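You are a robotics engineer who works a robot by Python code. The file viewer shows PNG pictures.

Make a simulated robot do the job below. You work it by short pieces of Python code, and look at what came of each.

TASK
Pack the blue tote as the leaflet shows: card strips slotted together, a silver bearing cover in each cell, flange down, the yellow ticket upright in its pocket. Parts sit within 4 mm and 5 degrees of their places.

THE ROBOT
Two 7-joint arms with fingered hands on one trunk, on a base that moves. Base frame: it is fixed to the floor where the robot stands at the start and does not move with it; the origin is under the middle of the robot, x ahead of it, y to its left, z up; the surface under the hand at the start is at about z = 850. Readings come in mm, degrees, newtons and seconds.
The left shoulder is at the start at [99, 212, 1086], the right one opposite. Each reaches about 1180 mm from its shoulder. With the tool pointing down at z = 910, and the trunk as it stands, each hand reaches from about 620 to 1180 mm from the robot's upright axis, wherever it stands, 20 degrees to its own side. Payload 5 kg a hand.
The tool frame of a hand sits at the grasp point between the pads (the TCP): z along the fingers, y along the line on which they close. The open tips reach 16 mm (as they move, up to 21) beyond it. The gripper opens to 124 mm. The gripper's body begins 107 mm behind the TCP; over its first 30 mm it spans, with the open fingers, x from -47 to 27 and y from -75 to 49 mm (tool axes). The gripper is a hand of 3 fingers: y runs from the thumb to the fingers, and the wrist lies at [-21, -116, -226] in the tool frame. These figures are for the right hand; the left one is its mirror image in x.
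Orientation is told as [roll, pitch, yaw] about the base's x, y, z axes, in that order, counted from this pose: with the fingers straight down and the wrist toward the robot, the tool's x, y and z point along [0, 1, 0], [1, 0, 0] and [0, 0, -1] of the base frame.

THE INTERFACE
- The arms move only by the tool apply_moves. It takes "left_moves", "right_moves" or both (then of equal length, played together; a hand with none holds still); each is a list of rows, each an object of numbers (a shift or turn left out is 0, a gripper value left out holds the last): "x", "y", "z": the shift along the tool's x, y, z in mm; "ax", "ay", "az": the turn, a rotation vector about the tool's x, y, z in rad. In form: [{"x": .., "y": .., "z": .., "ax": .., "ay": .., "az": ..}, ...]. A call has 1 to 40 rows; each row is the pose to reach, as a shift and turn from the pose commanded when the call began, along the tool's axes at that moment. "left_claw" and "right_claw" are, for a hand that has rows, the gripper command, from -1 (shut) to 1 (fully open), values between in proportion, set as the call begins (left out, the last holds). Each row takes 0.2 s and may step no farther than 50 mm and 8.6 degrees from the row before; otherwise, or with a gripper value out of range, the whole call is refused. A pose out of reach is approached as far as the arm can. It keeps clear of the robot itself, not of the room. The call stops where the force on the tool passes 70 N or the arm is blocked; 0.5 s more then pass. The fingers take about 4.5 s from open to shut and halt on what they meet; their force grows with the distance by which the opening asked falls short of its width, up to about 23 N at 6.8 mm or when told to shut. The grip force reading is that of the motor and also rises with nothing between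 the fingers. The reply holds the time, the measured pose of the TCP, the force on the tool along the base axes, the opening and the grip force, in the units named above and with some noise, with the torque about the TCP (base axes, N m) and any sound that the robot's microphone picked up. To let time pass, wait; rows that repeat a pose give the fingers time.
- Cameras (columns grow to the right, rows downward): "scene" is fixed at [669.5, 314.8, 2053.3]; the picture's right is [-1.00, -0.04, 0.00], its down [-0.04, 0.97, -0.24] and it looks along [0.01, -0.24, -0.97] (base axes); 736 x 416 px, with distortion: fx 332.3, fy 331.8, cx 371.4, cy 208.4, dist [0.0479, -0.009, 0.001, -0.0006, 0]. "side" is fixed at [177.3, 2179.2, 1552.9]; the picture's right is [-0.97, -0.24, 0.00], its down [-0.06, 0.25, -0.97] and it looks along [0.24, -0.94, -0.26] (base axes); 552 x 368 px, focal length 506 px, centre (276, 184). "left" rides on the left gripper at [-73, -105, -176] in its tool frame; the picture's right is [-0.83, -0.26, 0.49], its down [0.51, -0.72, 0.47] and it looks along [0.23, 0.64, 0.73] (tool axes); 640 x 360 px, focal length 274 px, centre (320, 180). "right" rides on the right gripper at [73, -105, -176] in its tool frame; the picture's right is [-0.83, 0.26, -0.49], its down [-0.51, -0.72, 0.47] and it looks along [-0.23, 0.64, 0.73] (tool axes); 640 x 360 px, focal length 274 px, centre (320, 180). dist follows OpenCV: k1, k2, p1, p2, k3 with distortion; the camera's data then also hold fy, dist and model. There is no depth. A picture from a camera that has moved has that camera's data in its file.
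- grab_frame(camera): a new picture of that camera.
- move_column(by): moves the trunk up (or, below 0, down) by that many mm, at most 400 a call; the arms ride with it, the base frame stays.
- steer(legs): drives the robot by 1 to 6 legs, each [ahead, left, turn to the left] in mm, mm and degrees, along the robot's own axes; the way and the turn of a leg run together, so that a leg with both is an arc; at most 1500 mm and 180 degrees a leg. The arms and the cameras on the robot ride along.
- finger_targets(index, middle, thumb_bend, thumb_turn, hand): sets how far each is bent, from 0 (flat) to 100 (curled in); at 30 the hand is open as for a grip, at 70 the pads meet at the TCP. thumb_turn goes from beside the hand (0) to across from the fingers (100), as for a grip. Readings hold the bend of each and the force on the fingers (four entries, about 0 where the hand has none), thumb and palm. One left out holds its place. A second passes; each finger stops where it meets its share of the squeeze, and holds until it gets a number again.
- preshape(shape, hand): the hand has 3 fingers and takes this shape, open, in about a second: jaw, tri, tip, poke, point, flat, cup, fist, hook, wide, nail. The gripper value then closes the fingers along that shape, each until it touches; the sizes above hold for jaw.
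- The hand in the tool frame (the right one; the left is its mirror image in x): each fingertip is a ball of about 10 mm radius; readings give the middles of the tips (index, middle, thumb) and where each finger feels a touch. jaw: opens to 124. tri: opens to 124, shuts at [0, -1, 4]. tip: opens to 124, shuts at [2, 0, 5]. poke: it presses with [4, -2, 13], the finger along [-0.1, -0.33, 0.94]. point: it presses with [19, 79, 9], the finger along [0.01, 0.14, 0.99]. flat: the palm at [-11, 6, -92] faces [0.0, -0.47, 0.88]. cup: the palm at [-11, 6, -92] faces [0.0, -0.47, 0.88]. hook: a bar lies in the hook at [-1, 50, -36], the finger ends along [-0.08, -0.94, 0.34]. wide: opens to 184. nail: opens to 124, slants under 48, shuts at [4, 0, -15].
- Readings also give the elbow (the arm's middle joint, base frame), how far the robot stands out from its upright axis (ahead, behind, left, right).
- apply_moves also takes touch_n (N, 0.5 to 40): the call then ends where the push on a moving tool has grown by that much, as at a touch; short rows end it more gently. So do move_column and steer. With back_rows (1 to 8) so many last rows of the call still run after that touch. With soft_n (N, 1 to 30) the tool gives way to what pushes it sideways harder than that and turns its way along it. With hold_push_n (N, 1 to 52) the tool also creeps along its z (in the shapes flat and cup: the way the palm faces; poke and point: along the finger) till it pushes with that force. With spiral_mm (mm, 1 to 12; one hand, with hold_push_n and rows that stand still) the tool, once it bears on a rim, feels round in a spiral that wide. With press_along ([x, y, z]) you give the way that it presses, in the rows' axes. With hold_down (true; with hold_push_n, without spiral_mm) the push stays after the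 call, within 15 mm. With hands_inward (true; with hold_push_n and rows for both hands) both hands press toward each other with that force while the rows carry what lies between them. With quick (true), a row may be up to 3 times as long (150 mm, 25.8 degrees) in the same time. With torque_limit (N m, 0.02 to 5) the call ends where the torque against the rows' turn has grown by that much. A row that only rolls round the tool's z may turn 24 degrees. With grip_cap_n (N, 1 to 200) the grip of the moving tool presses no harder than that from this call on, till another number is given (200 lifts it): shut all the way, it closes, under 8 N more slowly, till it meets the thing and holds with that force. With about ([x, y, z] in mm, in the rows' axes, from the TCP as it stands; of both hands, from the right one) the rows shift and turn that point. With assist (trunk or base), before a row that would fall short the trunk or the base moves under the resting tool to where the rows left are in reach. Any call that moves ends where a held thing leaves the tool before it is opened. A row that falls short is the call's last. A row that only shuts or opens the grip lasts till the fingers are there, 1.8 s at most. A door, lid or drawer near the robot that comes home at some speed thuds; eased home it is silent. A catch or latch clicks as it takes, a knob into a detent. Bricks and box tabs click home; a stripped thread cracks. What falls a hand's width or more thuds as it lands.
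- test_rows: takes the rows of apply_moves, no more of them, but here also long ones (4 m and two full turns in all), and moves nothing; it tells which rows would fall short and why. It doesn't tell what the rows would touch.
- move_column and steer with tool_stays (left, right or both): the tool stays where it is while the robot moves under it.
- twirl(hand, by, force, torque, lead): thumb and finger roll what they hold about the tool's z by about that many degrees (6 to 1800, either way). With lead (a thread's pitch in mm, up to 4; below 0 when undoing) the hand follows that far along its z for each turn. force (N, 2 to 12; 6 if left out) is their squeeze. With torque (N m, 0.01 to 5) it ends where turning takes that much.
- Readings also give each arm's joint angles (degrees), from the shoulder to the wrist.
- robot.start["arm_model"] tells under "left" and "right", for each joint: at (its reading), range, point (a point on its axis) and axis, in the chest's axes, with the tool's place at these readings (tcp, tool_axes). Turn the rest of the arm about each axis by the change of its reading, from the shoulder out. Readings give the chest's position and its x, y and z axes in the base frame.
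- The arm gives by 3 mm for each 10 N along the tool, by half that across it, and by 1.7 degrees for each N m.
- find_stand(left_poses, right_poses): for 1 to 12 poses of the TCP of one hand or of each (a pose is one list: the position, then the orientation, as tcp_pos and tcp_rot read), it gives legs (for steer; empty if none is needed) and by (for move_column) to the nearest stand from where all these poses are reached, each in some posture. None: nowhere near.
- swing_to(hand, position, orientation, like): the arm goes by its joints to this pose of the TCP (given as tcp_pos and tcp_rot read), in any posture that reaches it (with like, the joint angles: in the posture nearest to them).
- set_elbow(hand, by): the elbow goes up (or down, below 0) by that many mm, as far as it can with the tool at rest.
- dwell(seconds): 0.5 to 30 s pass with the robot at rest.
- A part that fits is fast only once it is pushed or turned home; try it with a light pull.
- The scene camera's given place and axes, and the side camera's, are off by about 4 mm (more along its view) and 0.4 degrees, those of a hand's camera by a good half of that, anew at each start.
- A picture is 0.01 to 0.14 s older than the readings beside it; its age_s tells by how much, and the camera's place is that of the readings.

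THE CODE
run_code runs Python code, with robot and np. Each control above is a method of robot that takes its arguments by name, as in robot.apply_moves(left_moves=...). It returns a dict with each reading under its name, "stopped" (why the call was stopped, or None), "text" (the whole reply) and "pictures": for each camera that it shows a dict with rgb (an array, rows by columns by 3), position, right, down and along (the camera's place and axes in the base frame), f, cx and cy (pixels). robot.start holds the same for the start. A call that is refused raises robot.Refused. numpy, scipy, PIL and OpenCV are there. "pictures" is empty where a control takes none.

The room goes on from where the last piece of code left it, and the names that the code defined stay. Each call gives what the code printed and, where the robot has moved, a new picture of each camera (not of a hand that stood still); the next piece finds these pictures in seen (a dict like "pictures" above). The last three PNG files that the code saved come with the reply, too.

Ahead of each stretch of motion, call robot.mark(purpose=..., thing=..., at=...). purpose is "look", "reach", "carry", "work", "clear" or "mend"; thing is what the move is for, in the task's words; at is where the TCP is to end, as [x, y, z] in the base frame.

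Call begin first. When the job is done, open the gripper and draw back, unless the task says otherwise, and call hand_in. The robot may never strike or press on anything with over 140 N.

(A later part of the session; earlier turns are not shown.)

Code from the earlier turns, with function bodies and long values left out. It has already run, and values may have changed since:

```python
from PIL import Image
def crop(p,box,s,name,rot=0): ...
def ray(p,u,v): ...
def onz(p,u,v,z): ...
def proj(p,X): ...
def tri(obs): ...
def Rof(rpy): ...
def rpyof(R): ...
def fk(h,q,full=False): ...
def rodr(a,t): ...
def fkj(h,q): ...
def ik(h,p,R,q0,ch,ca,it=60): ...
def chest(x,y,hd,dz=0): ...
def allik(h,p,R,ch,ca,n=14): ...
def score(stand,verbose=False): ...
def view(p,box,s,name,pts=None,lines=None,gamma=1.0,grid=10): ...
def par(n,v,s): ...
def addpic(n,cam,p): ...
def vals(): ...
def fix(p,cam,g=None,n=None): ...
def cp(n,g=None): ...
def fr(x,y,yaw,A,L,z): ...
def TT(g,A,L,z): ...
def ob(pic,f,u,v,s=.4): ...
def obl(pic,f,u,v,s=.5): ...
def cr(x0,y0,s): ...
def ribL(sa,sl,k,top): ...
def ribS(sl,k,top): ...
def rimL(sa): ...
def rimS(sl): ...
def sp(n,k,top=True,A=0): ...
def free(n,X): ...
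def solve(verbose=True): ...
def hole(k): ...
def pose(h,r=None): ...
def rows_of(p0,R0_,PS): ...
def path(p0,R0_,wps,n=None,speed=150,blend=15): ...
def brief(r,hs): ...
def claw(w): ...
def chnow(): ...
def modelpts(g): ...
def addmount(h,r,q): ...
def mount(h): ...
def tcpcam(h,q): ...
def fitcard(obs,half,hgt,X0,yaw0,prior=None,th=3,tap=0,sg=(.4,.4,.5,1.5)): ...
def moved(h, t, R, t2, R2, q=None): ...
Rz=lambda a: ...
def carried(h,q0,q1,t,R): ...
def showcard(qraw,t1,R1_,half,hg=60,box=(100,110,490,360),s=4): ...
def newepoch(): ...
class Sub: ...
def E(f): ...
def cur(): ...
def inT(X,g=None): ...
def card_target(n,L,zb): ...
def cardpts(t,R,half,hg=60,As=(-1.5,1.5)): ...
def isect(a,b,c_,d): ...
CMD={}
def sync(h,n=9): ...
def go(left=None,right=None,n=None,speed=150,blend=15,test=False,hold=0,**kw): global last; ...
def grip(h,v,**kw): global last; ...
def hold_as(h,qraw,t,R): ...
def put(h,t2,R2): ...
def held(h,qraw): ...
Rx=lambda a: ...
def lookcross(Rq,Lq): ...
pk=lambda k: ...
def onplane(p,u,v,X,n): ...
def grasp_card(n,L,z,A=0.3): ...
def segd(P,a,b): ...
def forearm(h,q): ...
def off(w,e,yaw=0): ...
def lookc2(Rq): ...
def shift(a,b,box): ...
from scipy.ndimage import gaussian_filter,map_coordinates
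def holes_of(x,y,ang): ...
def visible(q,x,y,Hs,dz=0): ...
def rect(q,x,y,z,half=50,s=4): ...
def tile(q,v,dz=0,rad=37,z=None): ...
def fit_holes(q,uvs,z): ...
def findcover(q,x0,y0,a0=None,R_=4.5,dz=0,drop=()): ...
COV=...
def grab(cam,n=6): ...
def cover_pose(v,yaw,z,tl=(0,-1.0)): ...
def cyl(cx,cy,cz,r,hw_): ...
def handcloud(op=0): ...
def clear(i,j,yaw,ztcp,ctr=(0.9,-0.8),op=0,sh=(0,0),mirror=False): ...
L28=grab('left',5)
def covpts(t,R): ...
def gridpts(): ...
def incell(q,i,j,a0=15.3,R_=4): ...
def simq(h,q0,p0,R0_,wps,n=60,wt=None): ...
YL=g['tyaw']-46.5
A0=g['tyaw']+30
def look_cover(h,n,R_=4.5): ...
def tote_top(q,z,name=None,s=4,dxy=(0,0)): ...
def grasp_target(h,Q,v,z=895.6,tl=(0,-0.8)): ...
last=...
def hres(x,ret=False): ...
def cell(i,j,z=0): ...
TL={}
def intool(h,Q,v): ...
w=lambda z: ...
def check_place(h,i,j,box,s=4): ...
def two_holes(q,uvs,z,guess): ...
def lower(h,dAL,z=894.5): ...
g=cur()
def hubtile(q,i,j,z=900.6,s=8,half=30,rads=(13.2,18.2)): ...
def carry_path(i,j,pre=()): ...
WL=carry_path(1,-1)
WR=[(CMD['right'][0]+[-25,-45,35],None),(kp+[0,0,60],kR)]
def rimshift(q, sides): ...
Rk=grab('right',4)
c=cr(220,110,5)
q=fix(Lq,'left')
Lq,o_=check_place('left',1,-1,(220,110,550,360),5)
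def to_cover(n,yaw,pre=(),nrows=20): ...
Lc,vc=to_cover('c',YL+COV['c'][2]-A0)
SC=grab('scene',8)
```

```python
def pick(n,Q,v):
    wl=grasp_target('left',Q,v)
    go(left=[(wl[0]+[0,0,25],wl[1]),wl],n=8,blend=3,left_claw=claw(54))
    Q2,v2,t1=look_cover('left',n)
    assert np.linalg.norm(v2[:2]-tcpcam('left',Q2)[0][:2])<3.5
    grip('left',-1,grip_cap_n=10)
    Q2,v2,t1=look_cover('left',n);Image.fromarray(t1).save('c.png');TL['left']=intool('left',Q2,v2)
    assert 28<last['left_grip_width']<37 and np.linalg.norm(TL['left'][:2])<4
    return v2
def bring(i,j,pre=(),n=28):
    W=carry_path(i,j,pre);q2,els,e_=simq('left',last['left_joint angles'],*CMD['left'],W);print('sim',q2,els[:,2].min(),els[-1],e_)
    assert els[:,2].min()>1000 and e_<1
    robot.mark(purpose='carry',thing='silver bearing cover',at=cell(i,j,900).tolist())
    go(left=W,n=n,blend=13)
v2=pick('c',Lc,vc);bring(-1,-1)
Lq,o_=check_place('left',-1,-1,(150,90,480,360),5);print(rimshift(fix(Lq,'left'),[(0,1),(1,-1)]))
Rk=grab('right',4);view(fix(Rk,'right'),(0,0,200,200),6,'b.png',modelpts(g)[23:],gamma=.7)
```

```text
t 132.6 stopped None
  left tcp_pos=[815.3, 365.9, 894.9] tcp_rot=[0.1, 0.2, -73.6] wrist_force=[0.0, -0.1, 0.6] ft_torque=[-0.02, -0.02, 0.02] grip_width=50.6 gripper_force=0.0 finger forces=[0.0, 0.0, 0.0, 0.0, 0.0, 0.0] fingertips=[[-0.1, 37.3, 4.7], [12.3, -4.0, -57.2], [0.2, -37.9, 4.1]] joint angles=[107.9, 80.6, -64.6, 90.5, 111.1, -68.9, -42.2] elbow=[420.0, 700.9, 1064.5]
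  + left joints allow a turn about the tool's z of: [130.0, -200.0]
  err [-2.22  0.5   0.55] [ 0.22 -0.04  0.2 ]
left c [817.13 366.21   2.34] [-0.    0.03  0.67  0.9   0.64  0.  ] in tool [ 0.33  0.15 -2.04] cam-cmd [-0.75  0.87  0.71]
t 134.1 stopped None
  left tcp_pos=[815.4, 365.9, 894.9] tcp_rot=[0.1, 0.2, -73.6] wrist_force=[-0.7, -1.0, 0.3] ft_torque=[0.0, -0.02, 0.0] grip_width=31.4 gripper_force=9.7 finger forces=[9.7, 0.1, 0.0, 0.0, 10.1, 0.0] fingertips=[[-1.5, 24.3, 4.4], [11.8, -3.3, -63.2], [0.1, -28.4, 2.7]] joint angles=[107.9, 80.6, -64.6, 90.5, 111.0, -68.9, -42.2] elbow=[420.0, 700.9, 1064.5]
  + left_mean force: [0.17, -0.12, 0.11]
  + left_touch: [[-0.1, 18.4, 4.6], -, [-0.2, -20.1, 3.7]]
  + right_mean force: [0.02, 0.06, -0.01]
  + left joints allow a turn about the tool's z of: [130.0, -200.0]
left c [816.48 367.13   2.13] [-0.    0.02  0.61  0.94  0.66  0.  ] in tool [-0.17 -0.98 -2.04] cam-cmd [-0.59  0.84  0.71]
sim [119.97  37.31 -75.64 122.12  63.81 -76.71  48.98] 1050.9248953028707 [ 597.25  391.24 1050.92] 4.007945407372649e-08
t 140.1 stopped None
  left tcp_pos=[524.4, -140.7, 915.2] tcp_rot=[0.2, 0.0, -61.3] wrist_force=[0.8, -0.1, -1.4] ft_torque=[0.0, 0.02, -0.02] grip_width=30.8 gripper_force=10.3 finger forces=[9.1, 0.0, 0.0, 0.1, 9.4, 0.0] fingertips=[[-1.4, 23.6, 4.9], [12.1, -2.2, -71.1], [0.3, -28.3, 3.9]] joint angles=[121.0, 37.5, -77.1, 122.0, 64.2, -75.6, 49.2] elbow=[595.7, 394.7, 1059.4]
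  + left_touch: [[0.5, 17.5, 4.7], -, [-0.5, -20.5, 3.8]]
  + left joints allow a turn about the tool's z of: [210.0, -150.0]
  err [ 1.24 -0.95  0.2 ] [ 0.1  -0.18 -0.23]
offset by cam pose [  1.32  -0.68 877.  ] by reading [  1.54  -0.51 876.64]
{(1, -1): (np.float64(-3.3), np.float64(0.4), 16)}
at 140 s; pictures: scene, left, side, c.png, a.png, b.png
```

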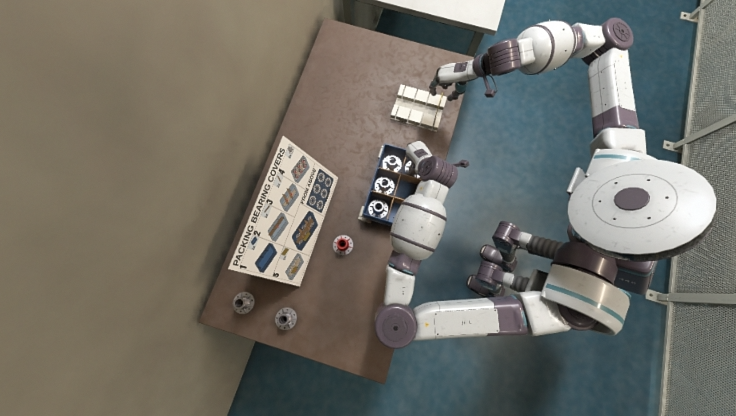

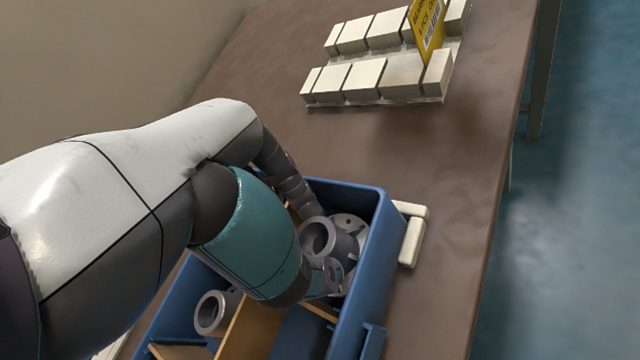

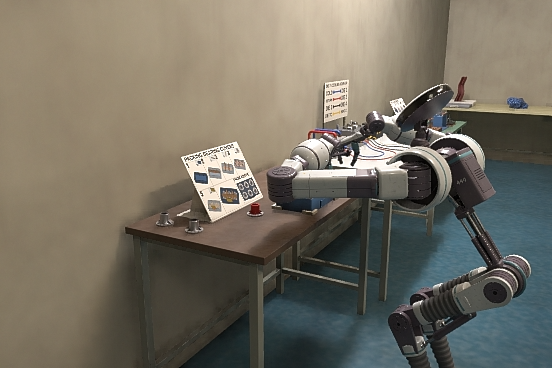

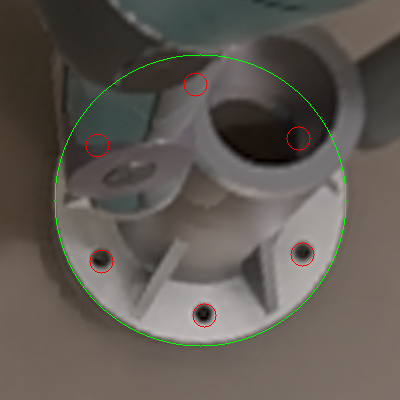

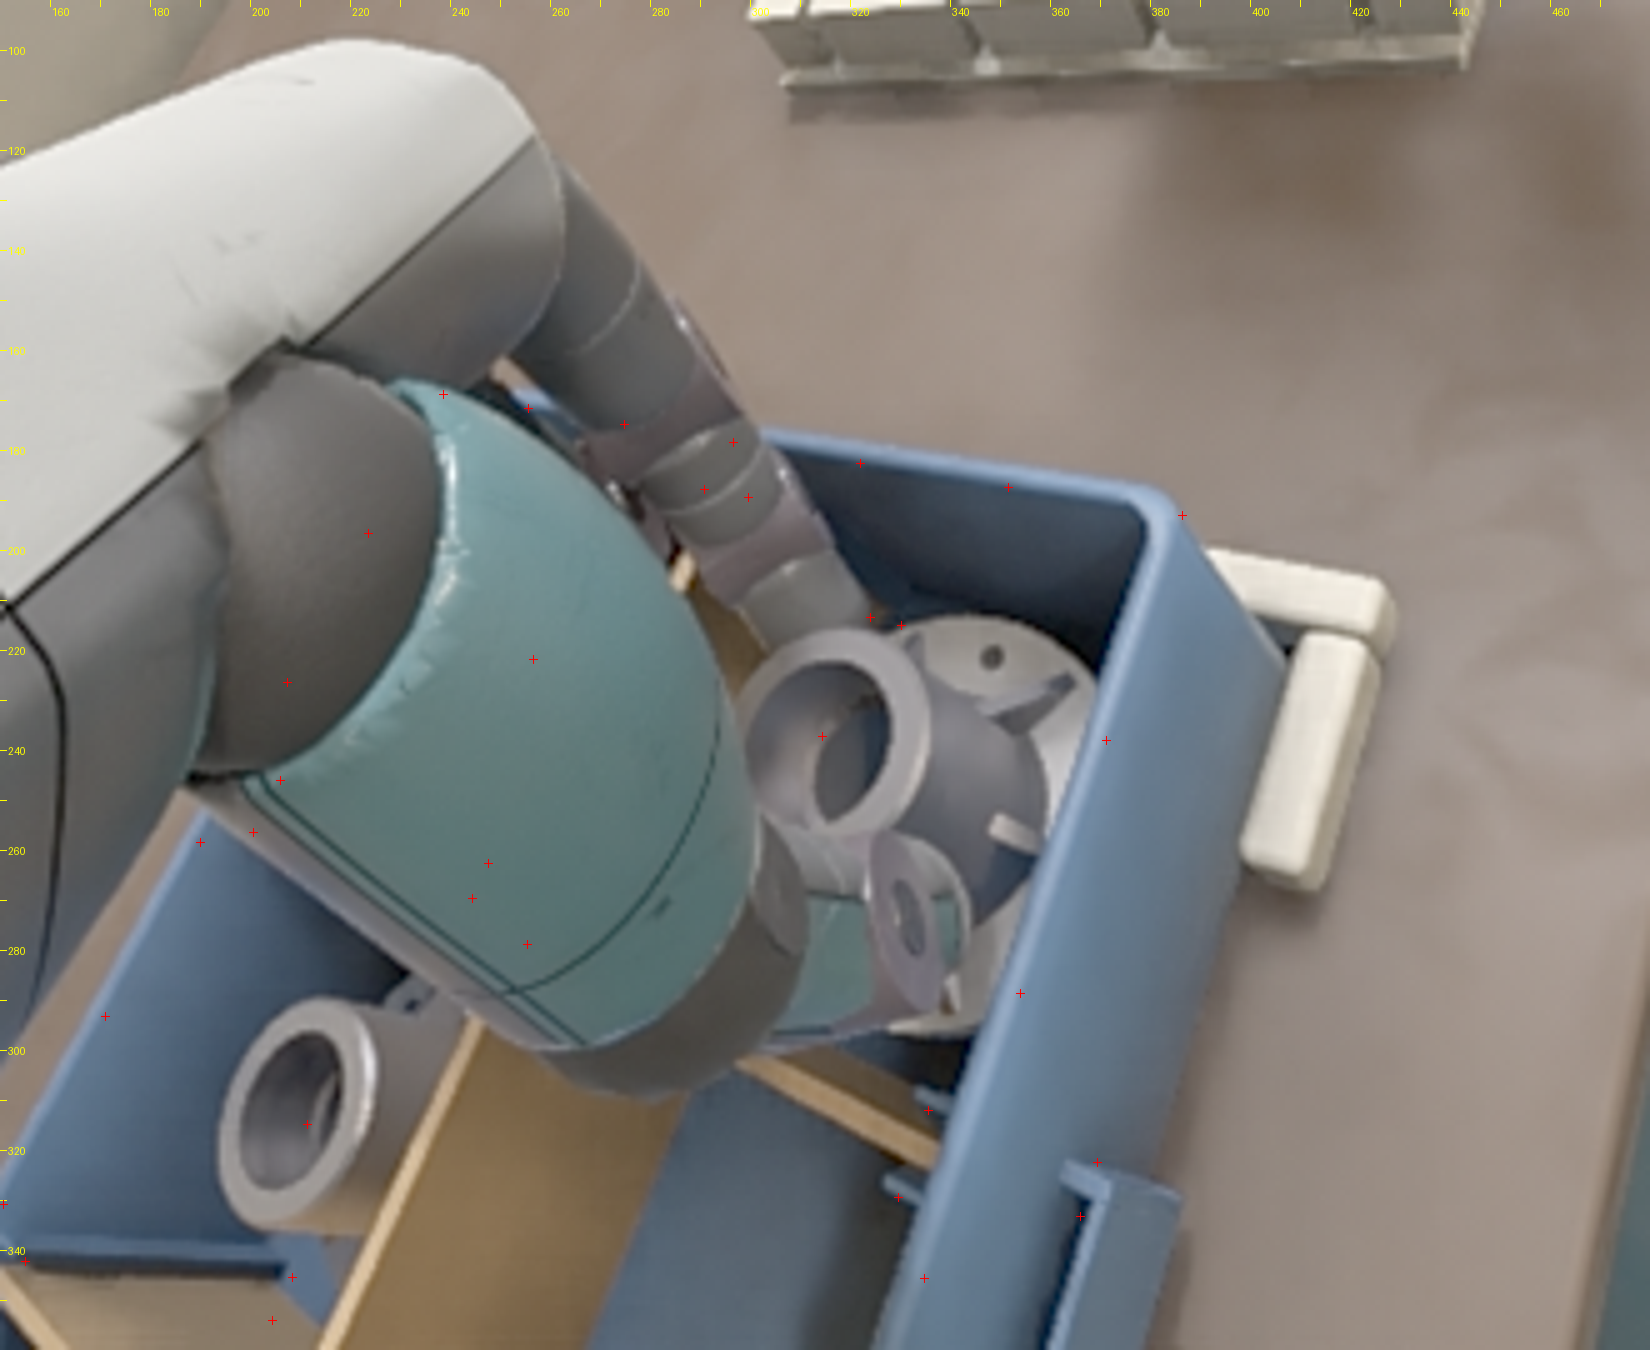

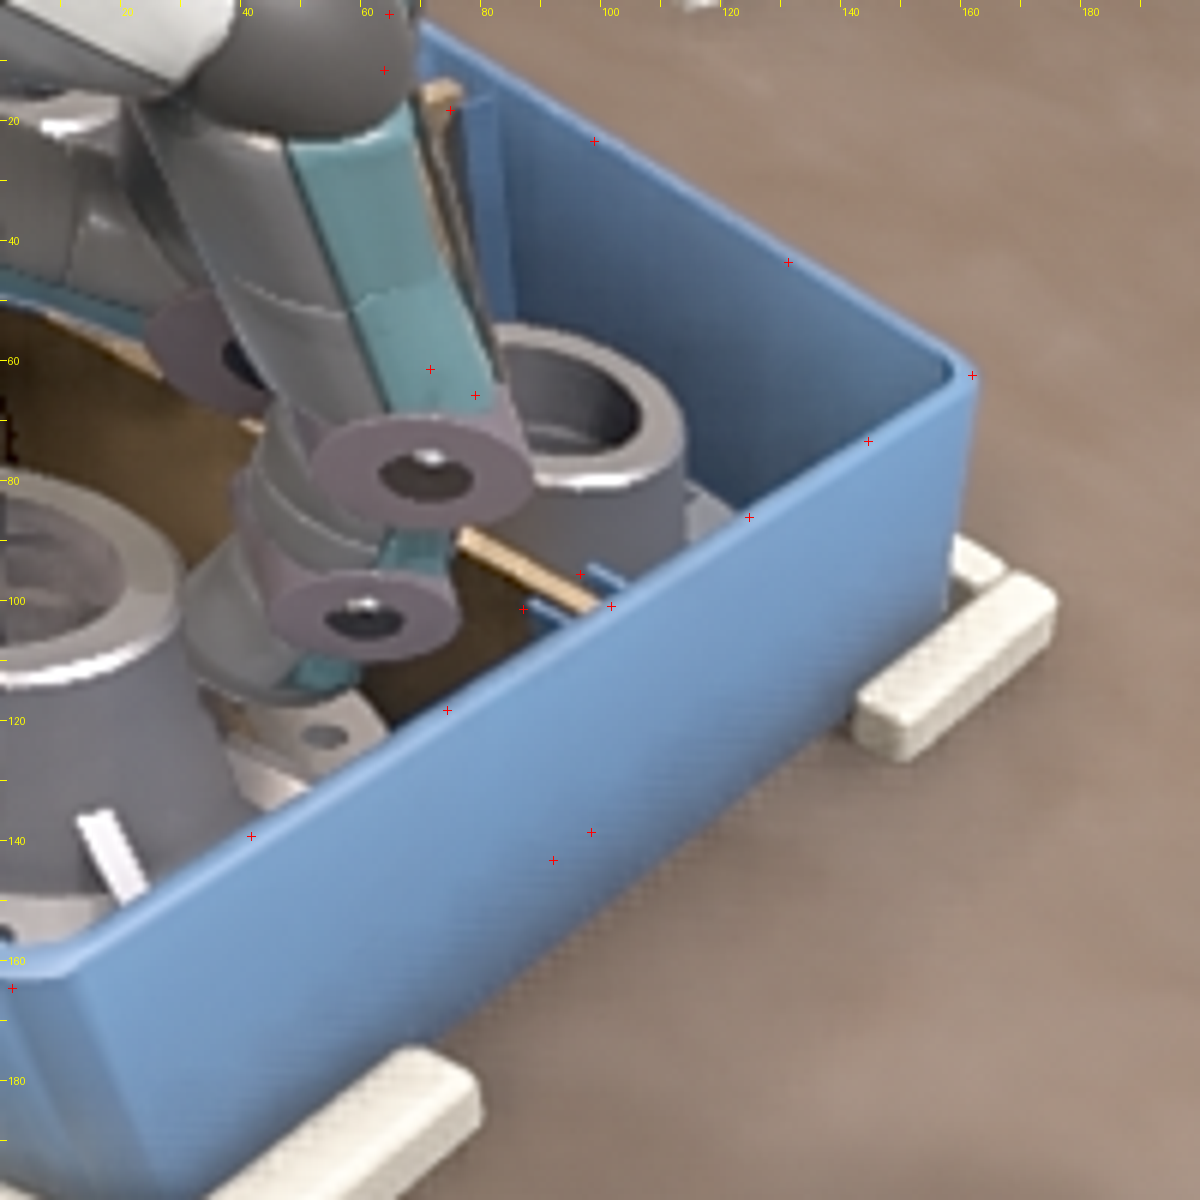

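```python
_=lower('left',(0.5,-2.0),896)
Lq,o_=check_place('left',-1,-1,(150,140,480,360),5);print(rimshift(fix(Lq,'left'),[(0,1),(1,-1)]))
Image.fromarray(hubtile(fix(Lq,'left'),-1,-1)).save('b.png')
```

```text
t 141.9 stopped stopped in row 6 (left hand): the force on the tool changed by as much as was asked; the commanded pose now lies on the row's line, as far along as the tool got
  left tcp_pos=[523.1, -142.5, 898.9] tcp_rot=[0.2, 0.0, -61.3] wrist_force=[-0.3, 0.3, -1.2] ft_torque=[0.01, 0.04, 0.01] grip_width=30.3 gripper_force=9.6 finger forces=[9.4, 0.0, 0.1, 0.0, 9.5, 0.1] fingertips=[[-1.4, 23.6, 4.9], [12.1, -2.2, -71.1], [0.3, -28.3, 3.9]] joint angles=[119.7, 37.3, -77.7, 122.0, 62.5, -75.1, 49.4] elbow=[599.3, 391.6, 1050.1]
  + left_touch: [[0.2, 18.4, 5.0], -, [-0.1, -20.5, 4.1]]
  + left joints allow a turn about the tool's z of: [210.0, -150.0]
  + stopped in row 6 (left hand): the force on the tool changed by as much as was asked; the commanded pose now lies on the row's line, as far along as the tool got
left cmd-meas [-0.14  0.78  0.28] [0.04 0.16 0.33] rms 0.3035391523184487
offset by cam pose [  1.61  -3.49 860.01] by reading [  0.73  -2.58 860.34]
{(1, -1): (np.float64(-3.2), np.float64(0.1), 12)}
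at 142 s; pictures: scene, left, side, a.png, b.png
```

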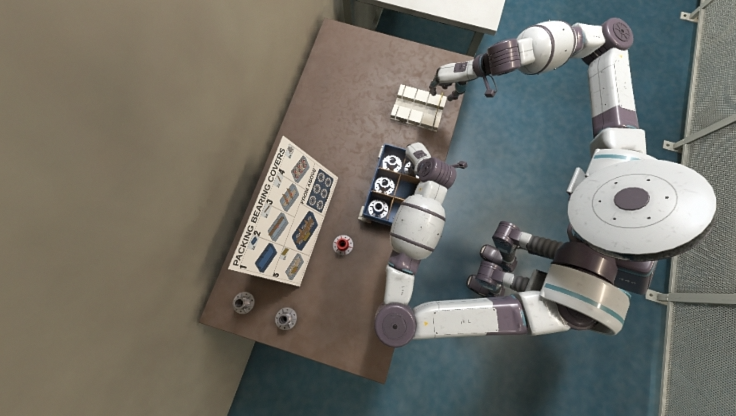

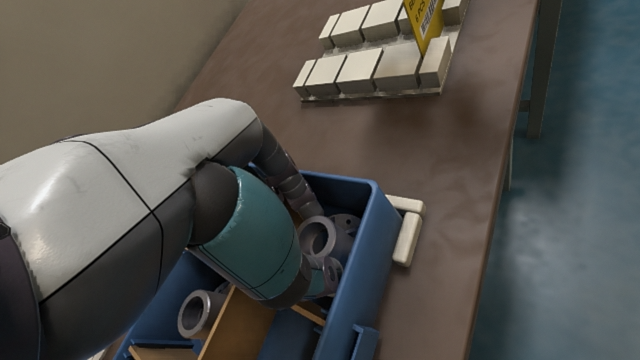

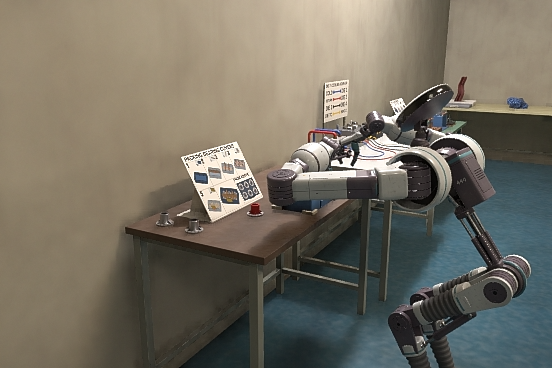

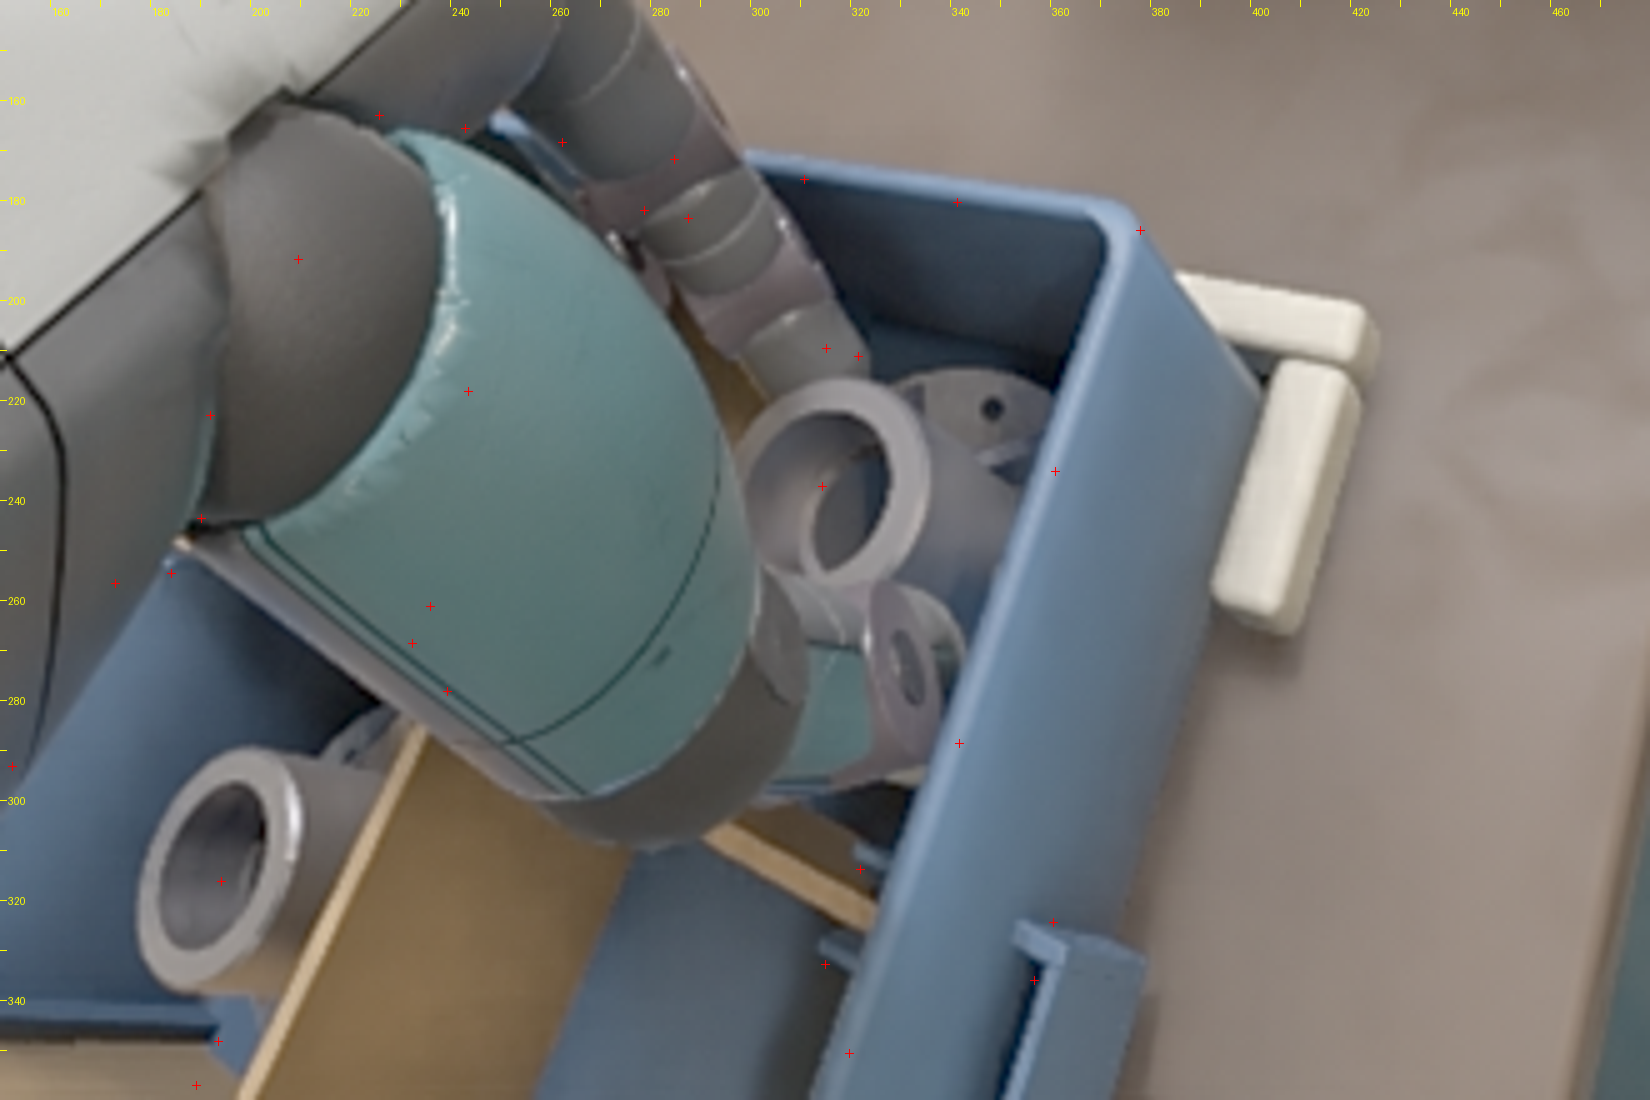

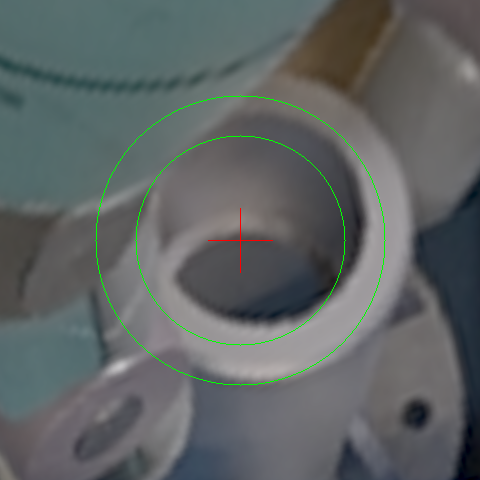

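```python
Q=grab('left',4);Image.fromarray(Q['rgb']).resize((1280,720),Image.LANCZOS).save('a.png')
S=grab('scene',4);Image.fromarray(S['rgb']).resize((1472,832),Image.LANCZOS).save('b.png')
S2=grab('side',4);Image.fromarray(S2['rgb']).resize((1104,736),Image.LANCZOS).save('c.png')
```

```text
at 142 s; pictures: a.png, b.png, c.png
```

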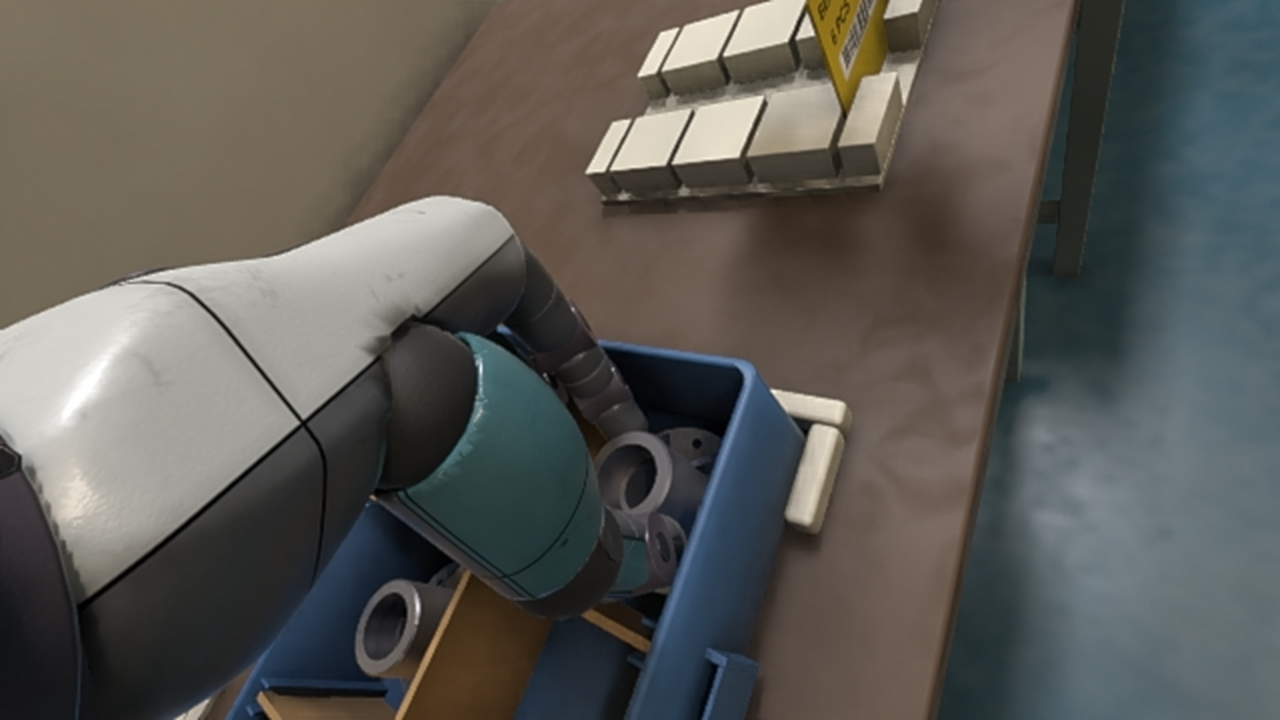

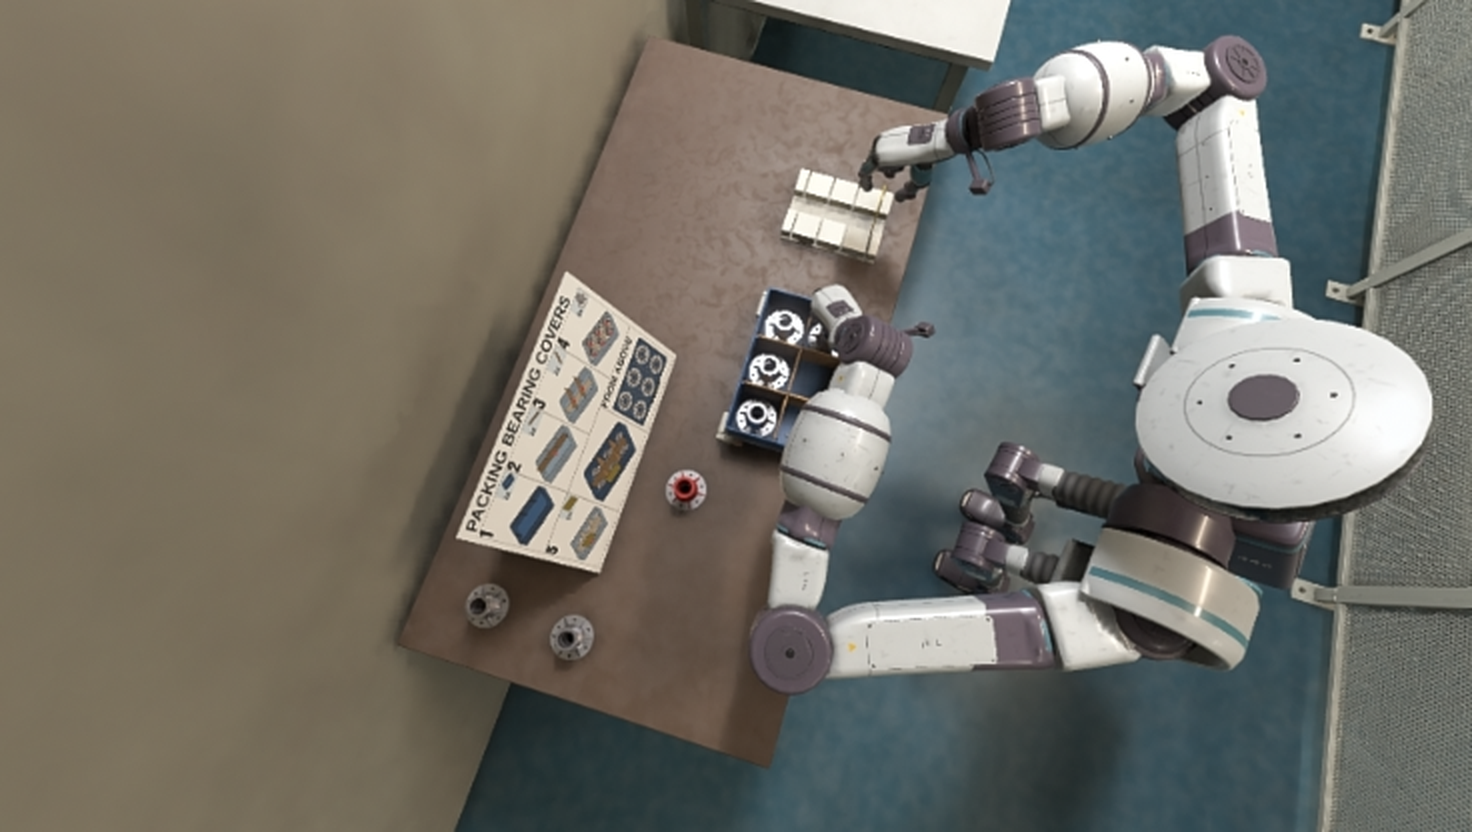

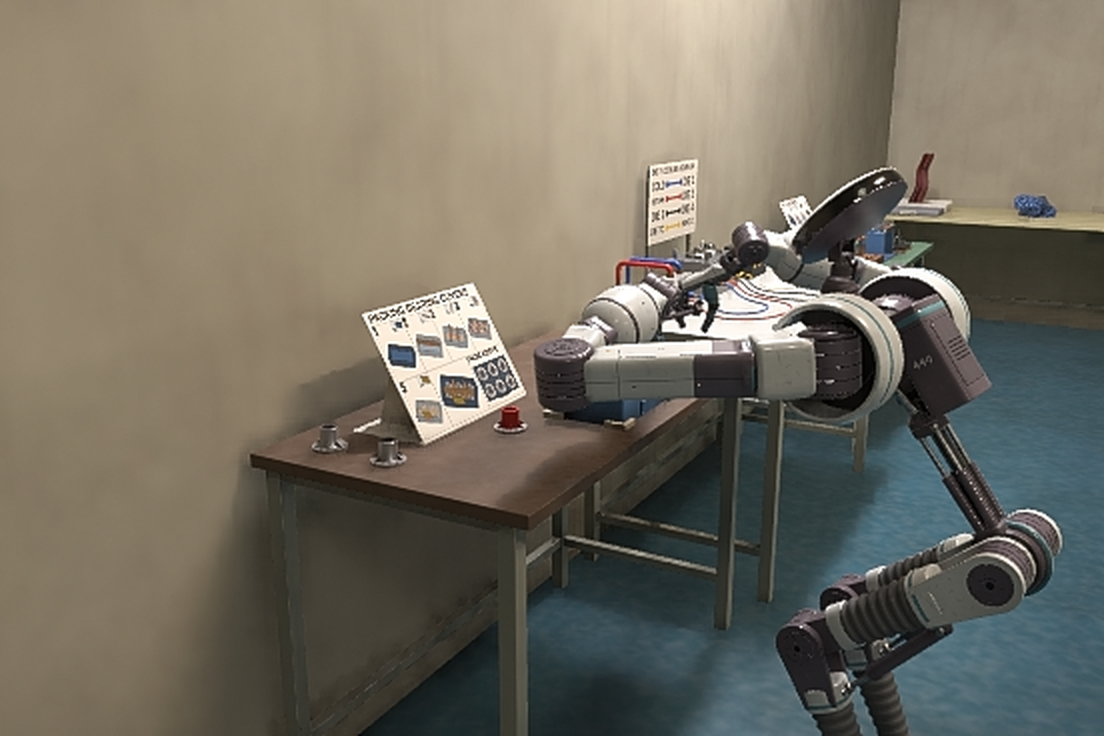

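```python
robot.mark(purpose='clear',thing='silver bearing cover',at=(CMD['left'][0]+[0,0,75]).tolist())
grip('left',claw(40))
Q=grab('left',4);Image.fromarray(hubtile(fix(Q,'left'),-1,-1)).save('a.png')
yaw=YL+COV['b'][2]-A0;print(yaw)
p_=CMD['left'][0]
pre=[(np.array([640,60,1010.]),None),(np.array([830,385,1000.]),[0,0,yaw])]
W=[(p_+[0,0,85],None)]+list(pre)+[cover_pose(COV['b'],yaw,975),cover_pose(COV['b'],yaw,940)]
q2,els,e_=simq('left',last['left_joint angles'],*CMD['left'],W+[cover_pose(COV['b'],yaw,895)]);print('sim',q2,els[:,2].min(),els[-1],e_)
go(left=W,n=28,blend=14,test=True)
```

```text
t 143.3 stopped None
  left tcp_pos=[522.9, -141.4, 898.3] tcp_rot=[0.2, 0.0, -61.3] wrist_force=[-0.3, -0.5, -0.3] ft_torque=[0.0, 0.01, 0.0] grip_width=38.1 gripper_force=0.1 finger forces=[0.3, 0.0, 0.0, 0.0, 0.1, 0.1] fingertips=[[-1.4, 29.2, 5.8], [11.8, -3.9, -65.1], [0.0, -31.4, 3.9]] joint angles=[119.6, 37.5, -77.6, 122.1, 62.4, -75.0, 49.3] elbow=[593.2, 393.6, 1049.6]
  + left_mean force: [0.13, -0.24, 0.05]
  + right_mean force: [-0.08, -0.01, -0.03]
  + left joints allow a turn about the tool's z of: [210.0, -150.0]
-49.0
sim [113.11  71.47 -67.21  70.36  99.55 -65.33 -28.7 ] 1050.2048704361591 [ 476.81  648.25 1060.45] 6.931768735643855e-08
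every row is in reach
left fingertips at the last pose, as now bent (base frame): [[972.0, 387.0, 935.0], [960.0, 421.0, 1005.0], [933.0, 434.0, 936.0]]
at 143 s; pictures: scene, left, side, a.png
```

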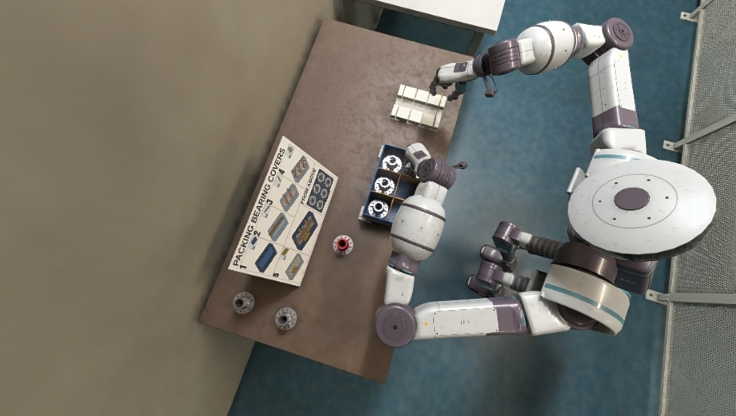

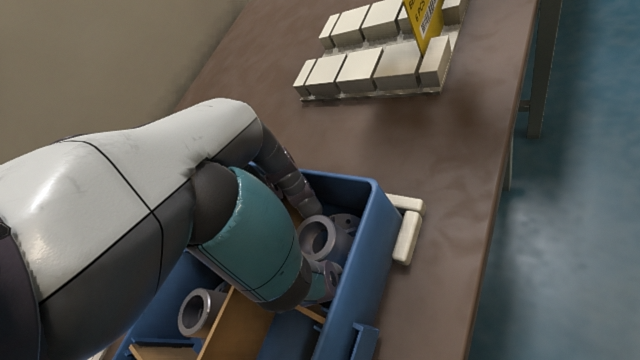

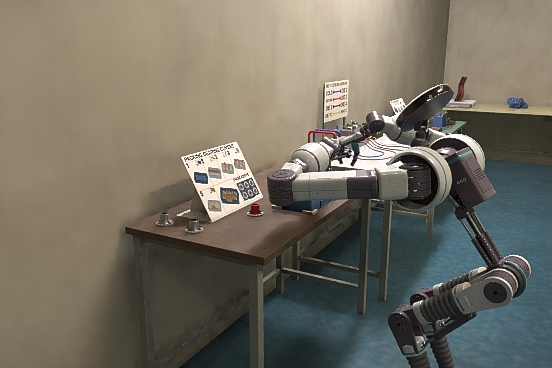

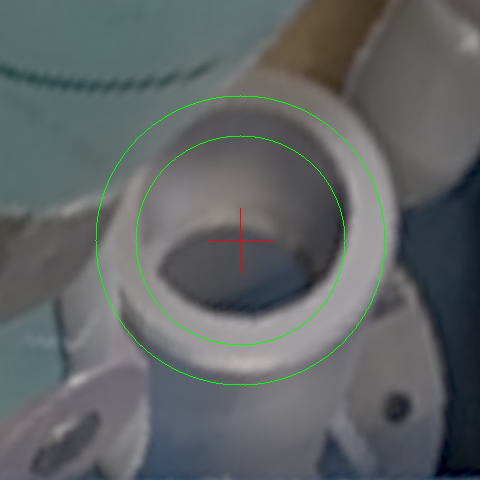

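```python
for k in range(2):
    Q=grab('left',4);q=fix(Q,'left');print(rimshift(q,[(0,1),(1,-1),(0,-1)]));Image.fromarray(hubtile(q,-1,-1)).save('ab'[k]+'.png')
LF=np.array([(923,305,858),(1066,266,1122),(958,-140,1119),(811,-100,858)],float)
uu,vv=np.meshgrid(np.linspace(0,1,30),np.linspace(0,1,40));LP=((1-uu)*(1-vv))[...,None]*LF[0]+(uu*(1-vv))[...,None]*LF[1]+(uu*vv)[...,None]*LF[2]+((1-uu)*vv)[...,None]*LF[3];LP=LP.reshape(-1,3)
hb=np.array([[x,y,z] for x in(-37,37) for y in(-70,0,70) for z in(-150,-80,0)]+[[0,0,45],[36,0,45],[-36,0,45],[0,36,45],[21,-116,-226],[-73,-105,-176]],float)
def leafclear(W):
    return min((np.linalg.norm((hb@R.T+p)[:,None]-LP[None],axis=2).min(),tuple(p.round())) for p,R in path(*CMD['left'],W,60,blend=14))
print(leafclear(W))
```

```text
{(1, -1): (np.float64(-1.7), np.float64(0.1), 12)}
{(1, -1): (np.float64(-1.7), np.float64(0.1), 12)}
(np.float64(40.272658509838074), (np.float64(954.0), np.float64(410.0), np.float64(940.0)))
at 143 s; pictures: a.png, b.png
```

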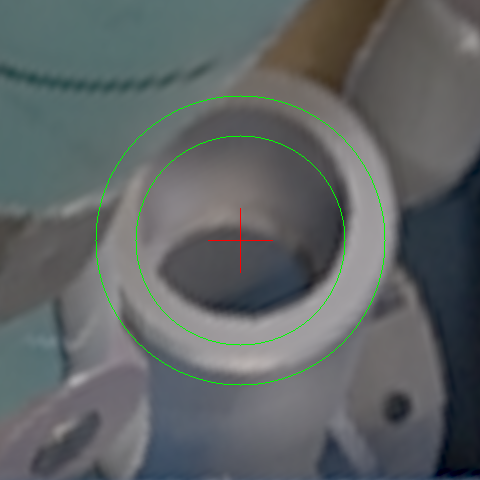

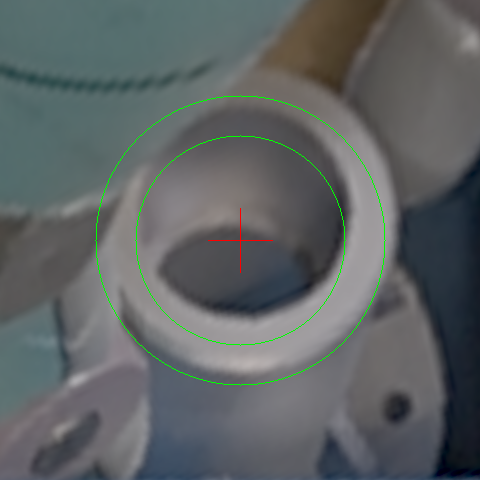

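```python
pre=[(np.array([560,-80,1005.]),None),(np.array([850,390,1005.]),[0,0,yaw])]
Q,v=to_cover('b',yaw,pre,nrows=28)
S=grab('scene',6);tote_top(fix(S,'scene'),900.6,'b.png')
```

```text
sim [113.14  71.47 -67.26  70.36  99.56 -65.32 -28.71] 1050.2010310350543 [ 476.81  648.26 1060.53] 6.778295037474815e-08
t 149.2 stopped None
  left tcp_pos=[955.5, 409.1, 939.0] tcp_rot=[0.0, -0.1, -49.2] wrist_force=[0.2, 0.9, -1.1] ft_torque=[-0.03, 0.0, -0.04] grip_width=38.5 gripper_force=0.0 finger forces=[0.0, 0.1, 0.1, 0.0, 0.1, 0.0] fingertips=[[-1.4, 29.2, 5.8], [13.0, -4.2, -57.2], [0.0, -31.4, 3.9]] joint angles=[116.4, 70.9, -65.7, 69.8, 98.3, -69.8, -27.8] elbow=[479.9, 642.7, 1070.9]
  + left joints allow a turn about the tool's z of: [60.0, -180.0]
  err [ 1.84 -0.95 -1.  ] [-0.08 -0.07 -0.2 ]
left b [952.2  411.89  28.01] [0.   0.52 0.67 0.7  0.64 0.  ] in tool [ 0.91 -3.61 41.79] cam-cmd [ 0.16 -1.46 -1.11]
at 149 s; pictures: scene, left, side, a.png, b.png
```

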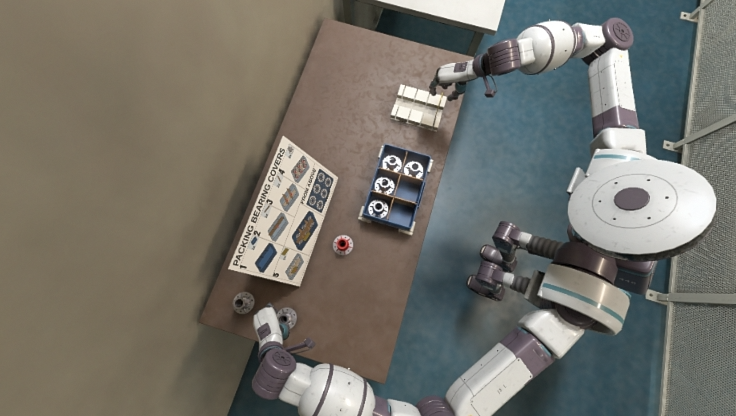

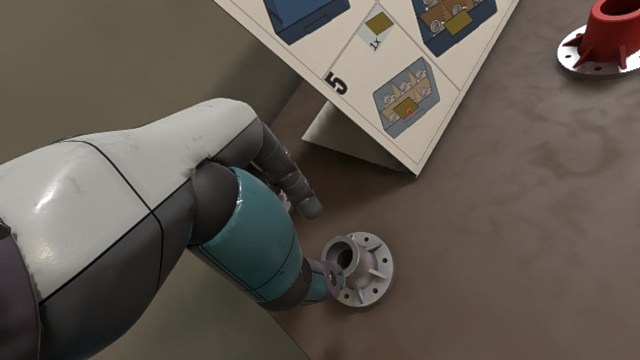

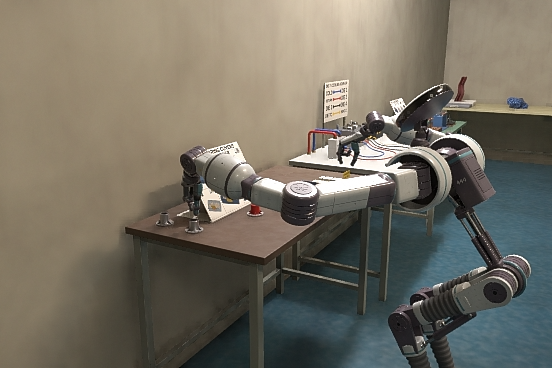

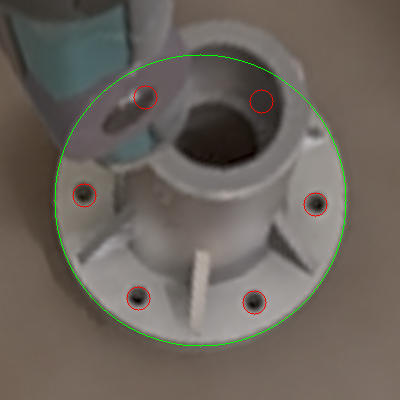

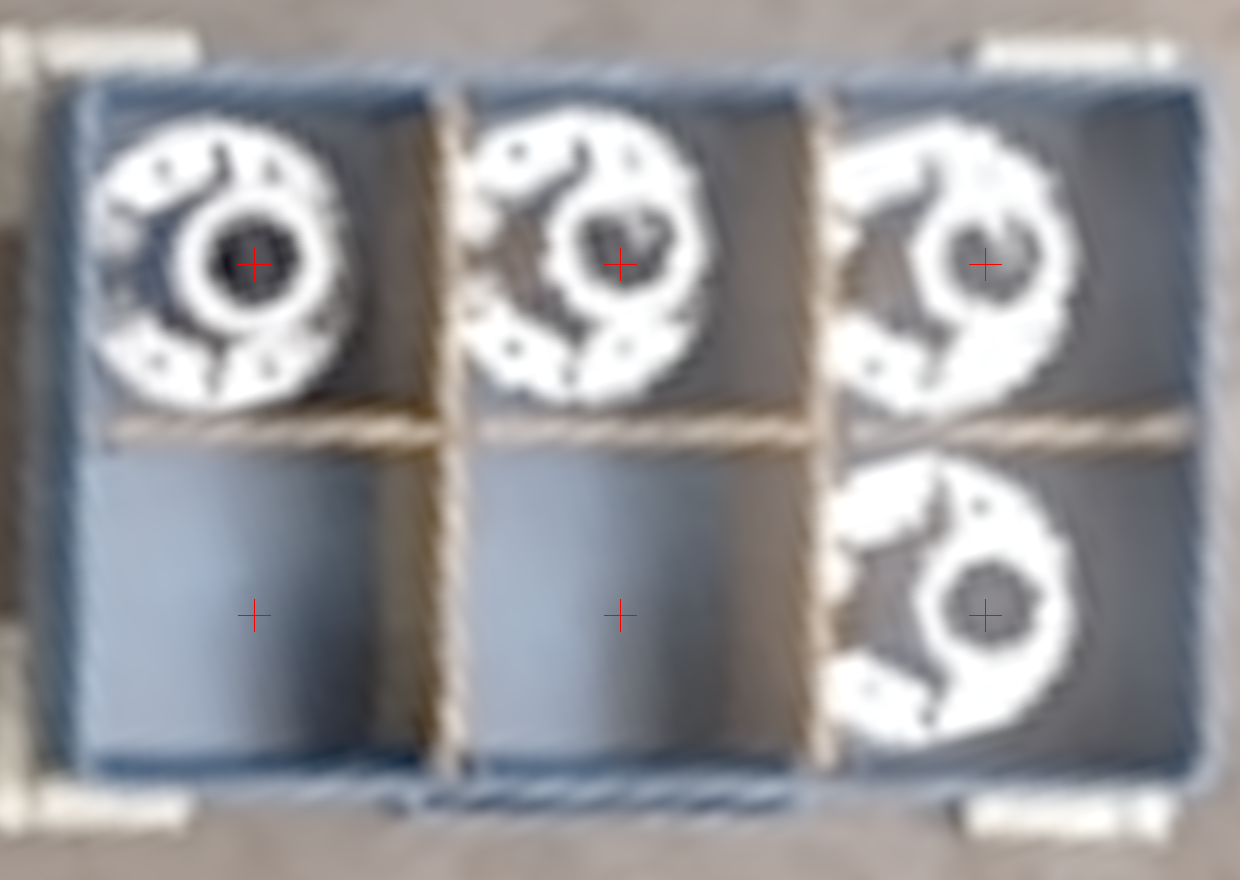

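```python
COV['b']=v.copy();v2=pick('b',Q,v);print(TL)
```

```text
t 151.1 stopped None
  left tcp_pos=[953.2, 412.8, 896.8] tcp_rot=[0.0, -0.1, -49.2] wrist_force=[0.4, -0.3, -0.7] ft_torque=[-0.01, 0.0, -0.03] grip_width=48.6 gripper_force=0.0 finger forces=[0.0, 0.1, 0.0, 0.1, 0.0, 0.0] fingertips=[[0.2, 36.2, 5.6], [13.0, -4.2, -57.2], [-0.3, -37.3, 3.8]] joint angles=[112.2, 71.6, -65.5, 70.3, 99.3, -66.0, -29.1] elbow=[476.7, 645.6, 1057.1]
  + left joints allow a turn about the tool's z of: [70.0, -190.0]
  err [0.68 0.07 0.15] [-0.08 -0.07 -0.2 ]
left b [953.65 412.24  27.65] [-0.   -0.03  0.62  0.59  0.56 -0.  ] in tool [-1.1   0.35  0.29] cam-cmd [1.74 0.5  0.74]
t 152.7 stopped None
  left tcp_pos=[953.9, 414.0, 896.6] tcp_rot=[0.0, -0.1, -49.2] wrist_force=[0.2, 0.2, 0.5] ft_torque=[0.01, -0.03, 0.01] grip_width=29.5 gripper_force=10.2 finger forces=[10.5, 0.0, 0.0, 0.1, 10.4, 0.0] fingertips=[[-2.1, 24.2, 5.0], [11.9, -4.9, -63.7], [-0.3, -26.9, 3.6]] joint angles=[112.1, 71.6, -65.5, 70.4, 99.3, -65.9, -29.1] elbow=[476.7, 645.6, 1057.1]
  + left_mean force: [0.26, 0.08, 0.36]
  + left_touch: [[-1.2, 17.0, 4.6], -, [-0.2, -19.0, 4.6]]
  + right_mean force: [0.11, 0.08, 0.12]
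  + left joints allow a turn about the tool's z of: [70.0, -190.0]
left b [950.97 413.15  27.44] [-0.    0.02  0.57  0.7   0.66  0.  ] in tool [-1.77 -2.12 -1.04] cam-cmd [ 1.18 -0.02 -0.59]
{'right': array([-0.59, -2.29, 39.3 ]), 'left': array([-1.83, -2.25, 39.56])}
at 153 s; pictures: scene, left, side, c.png
```

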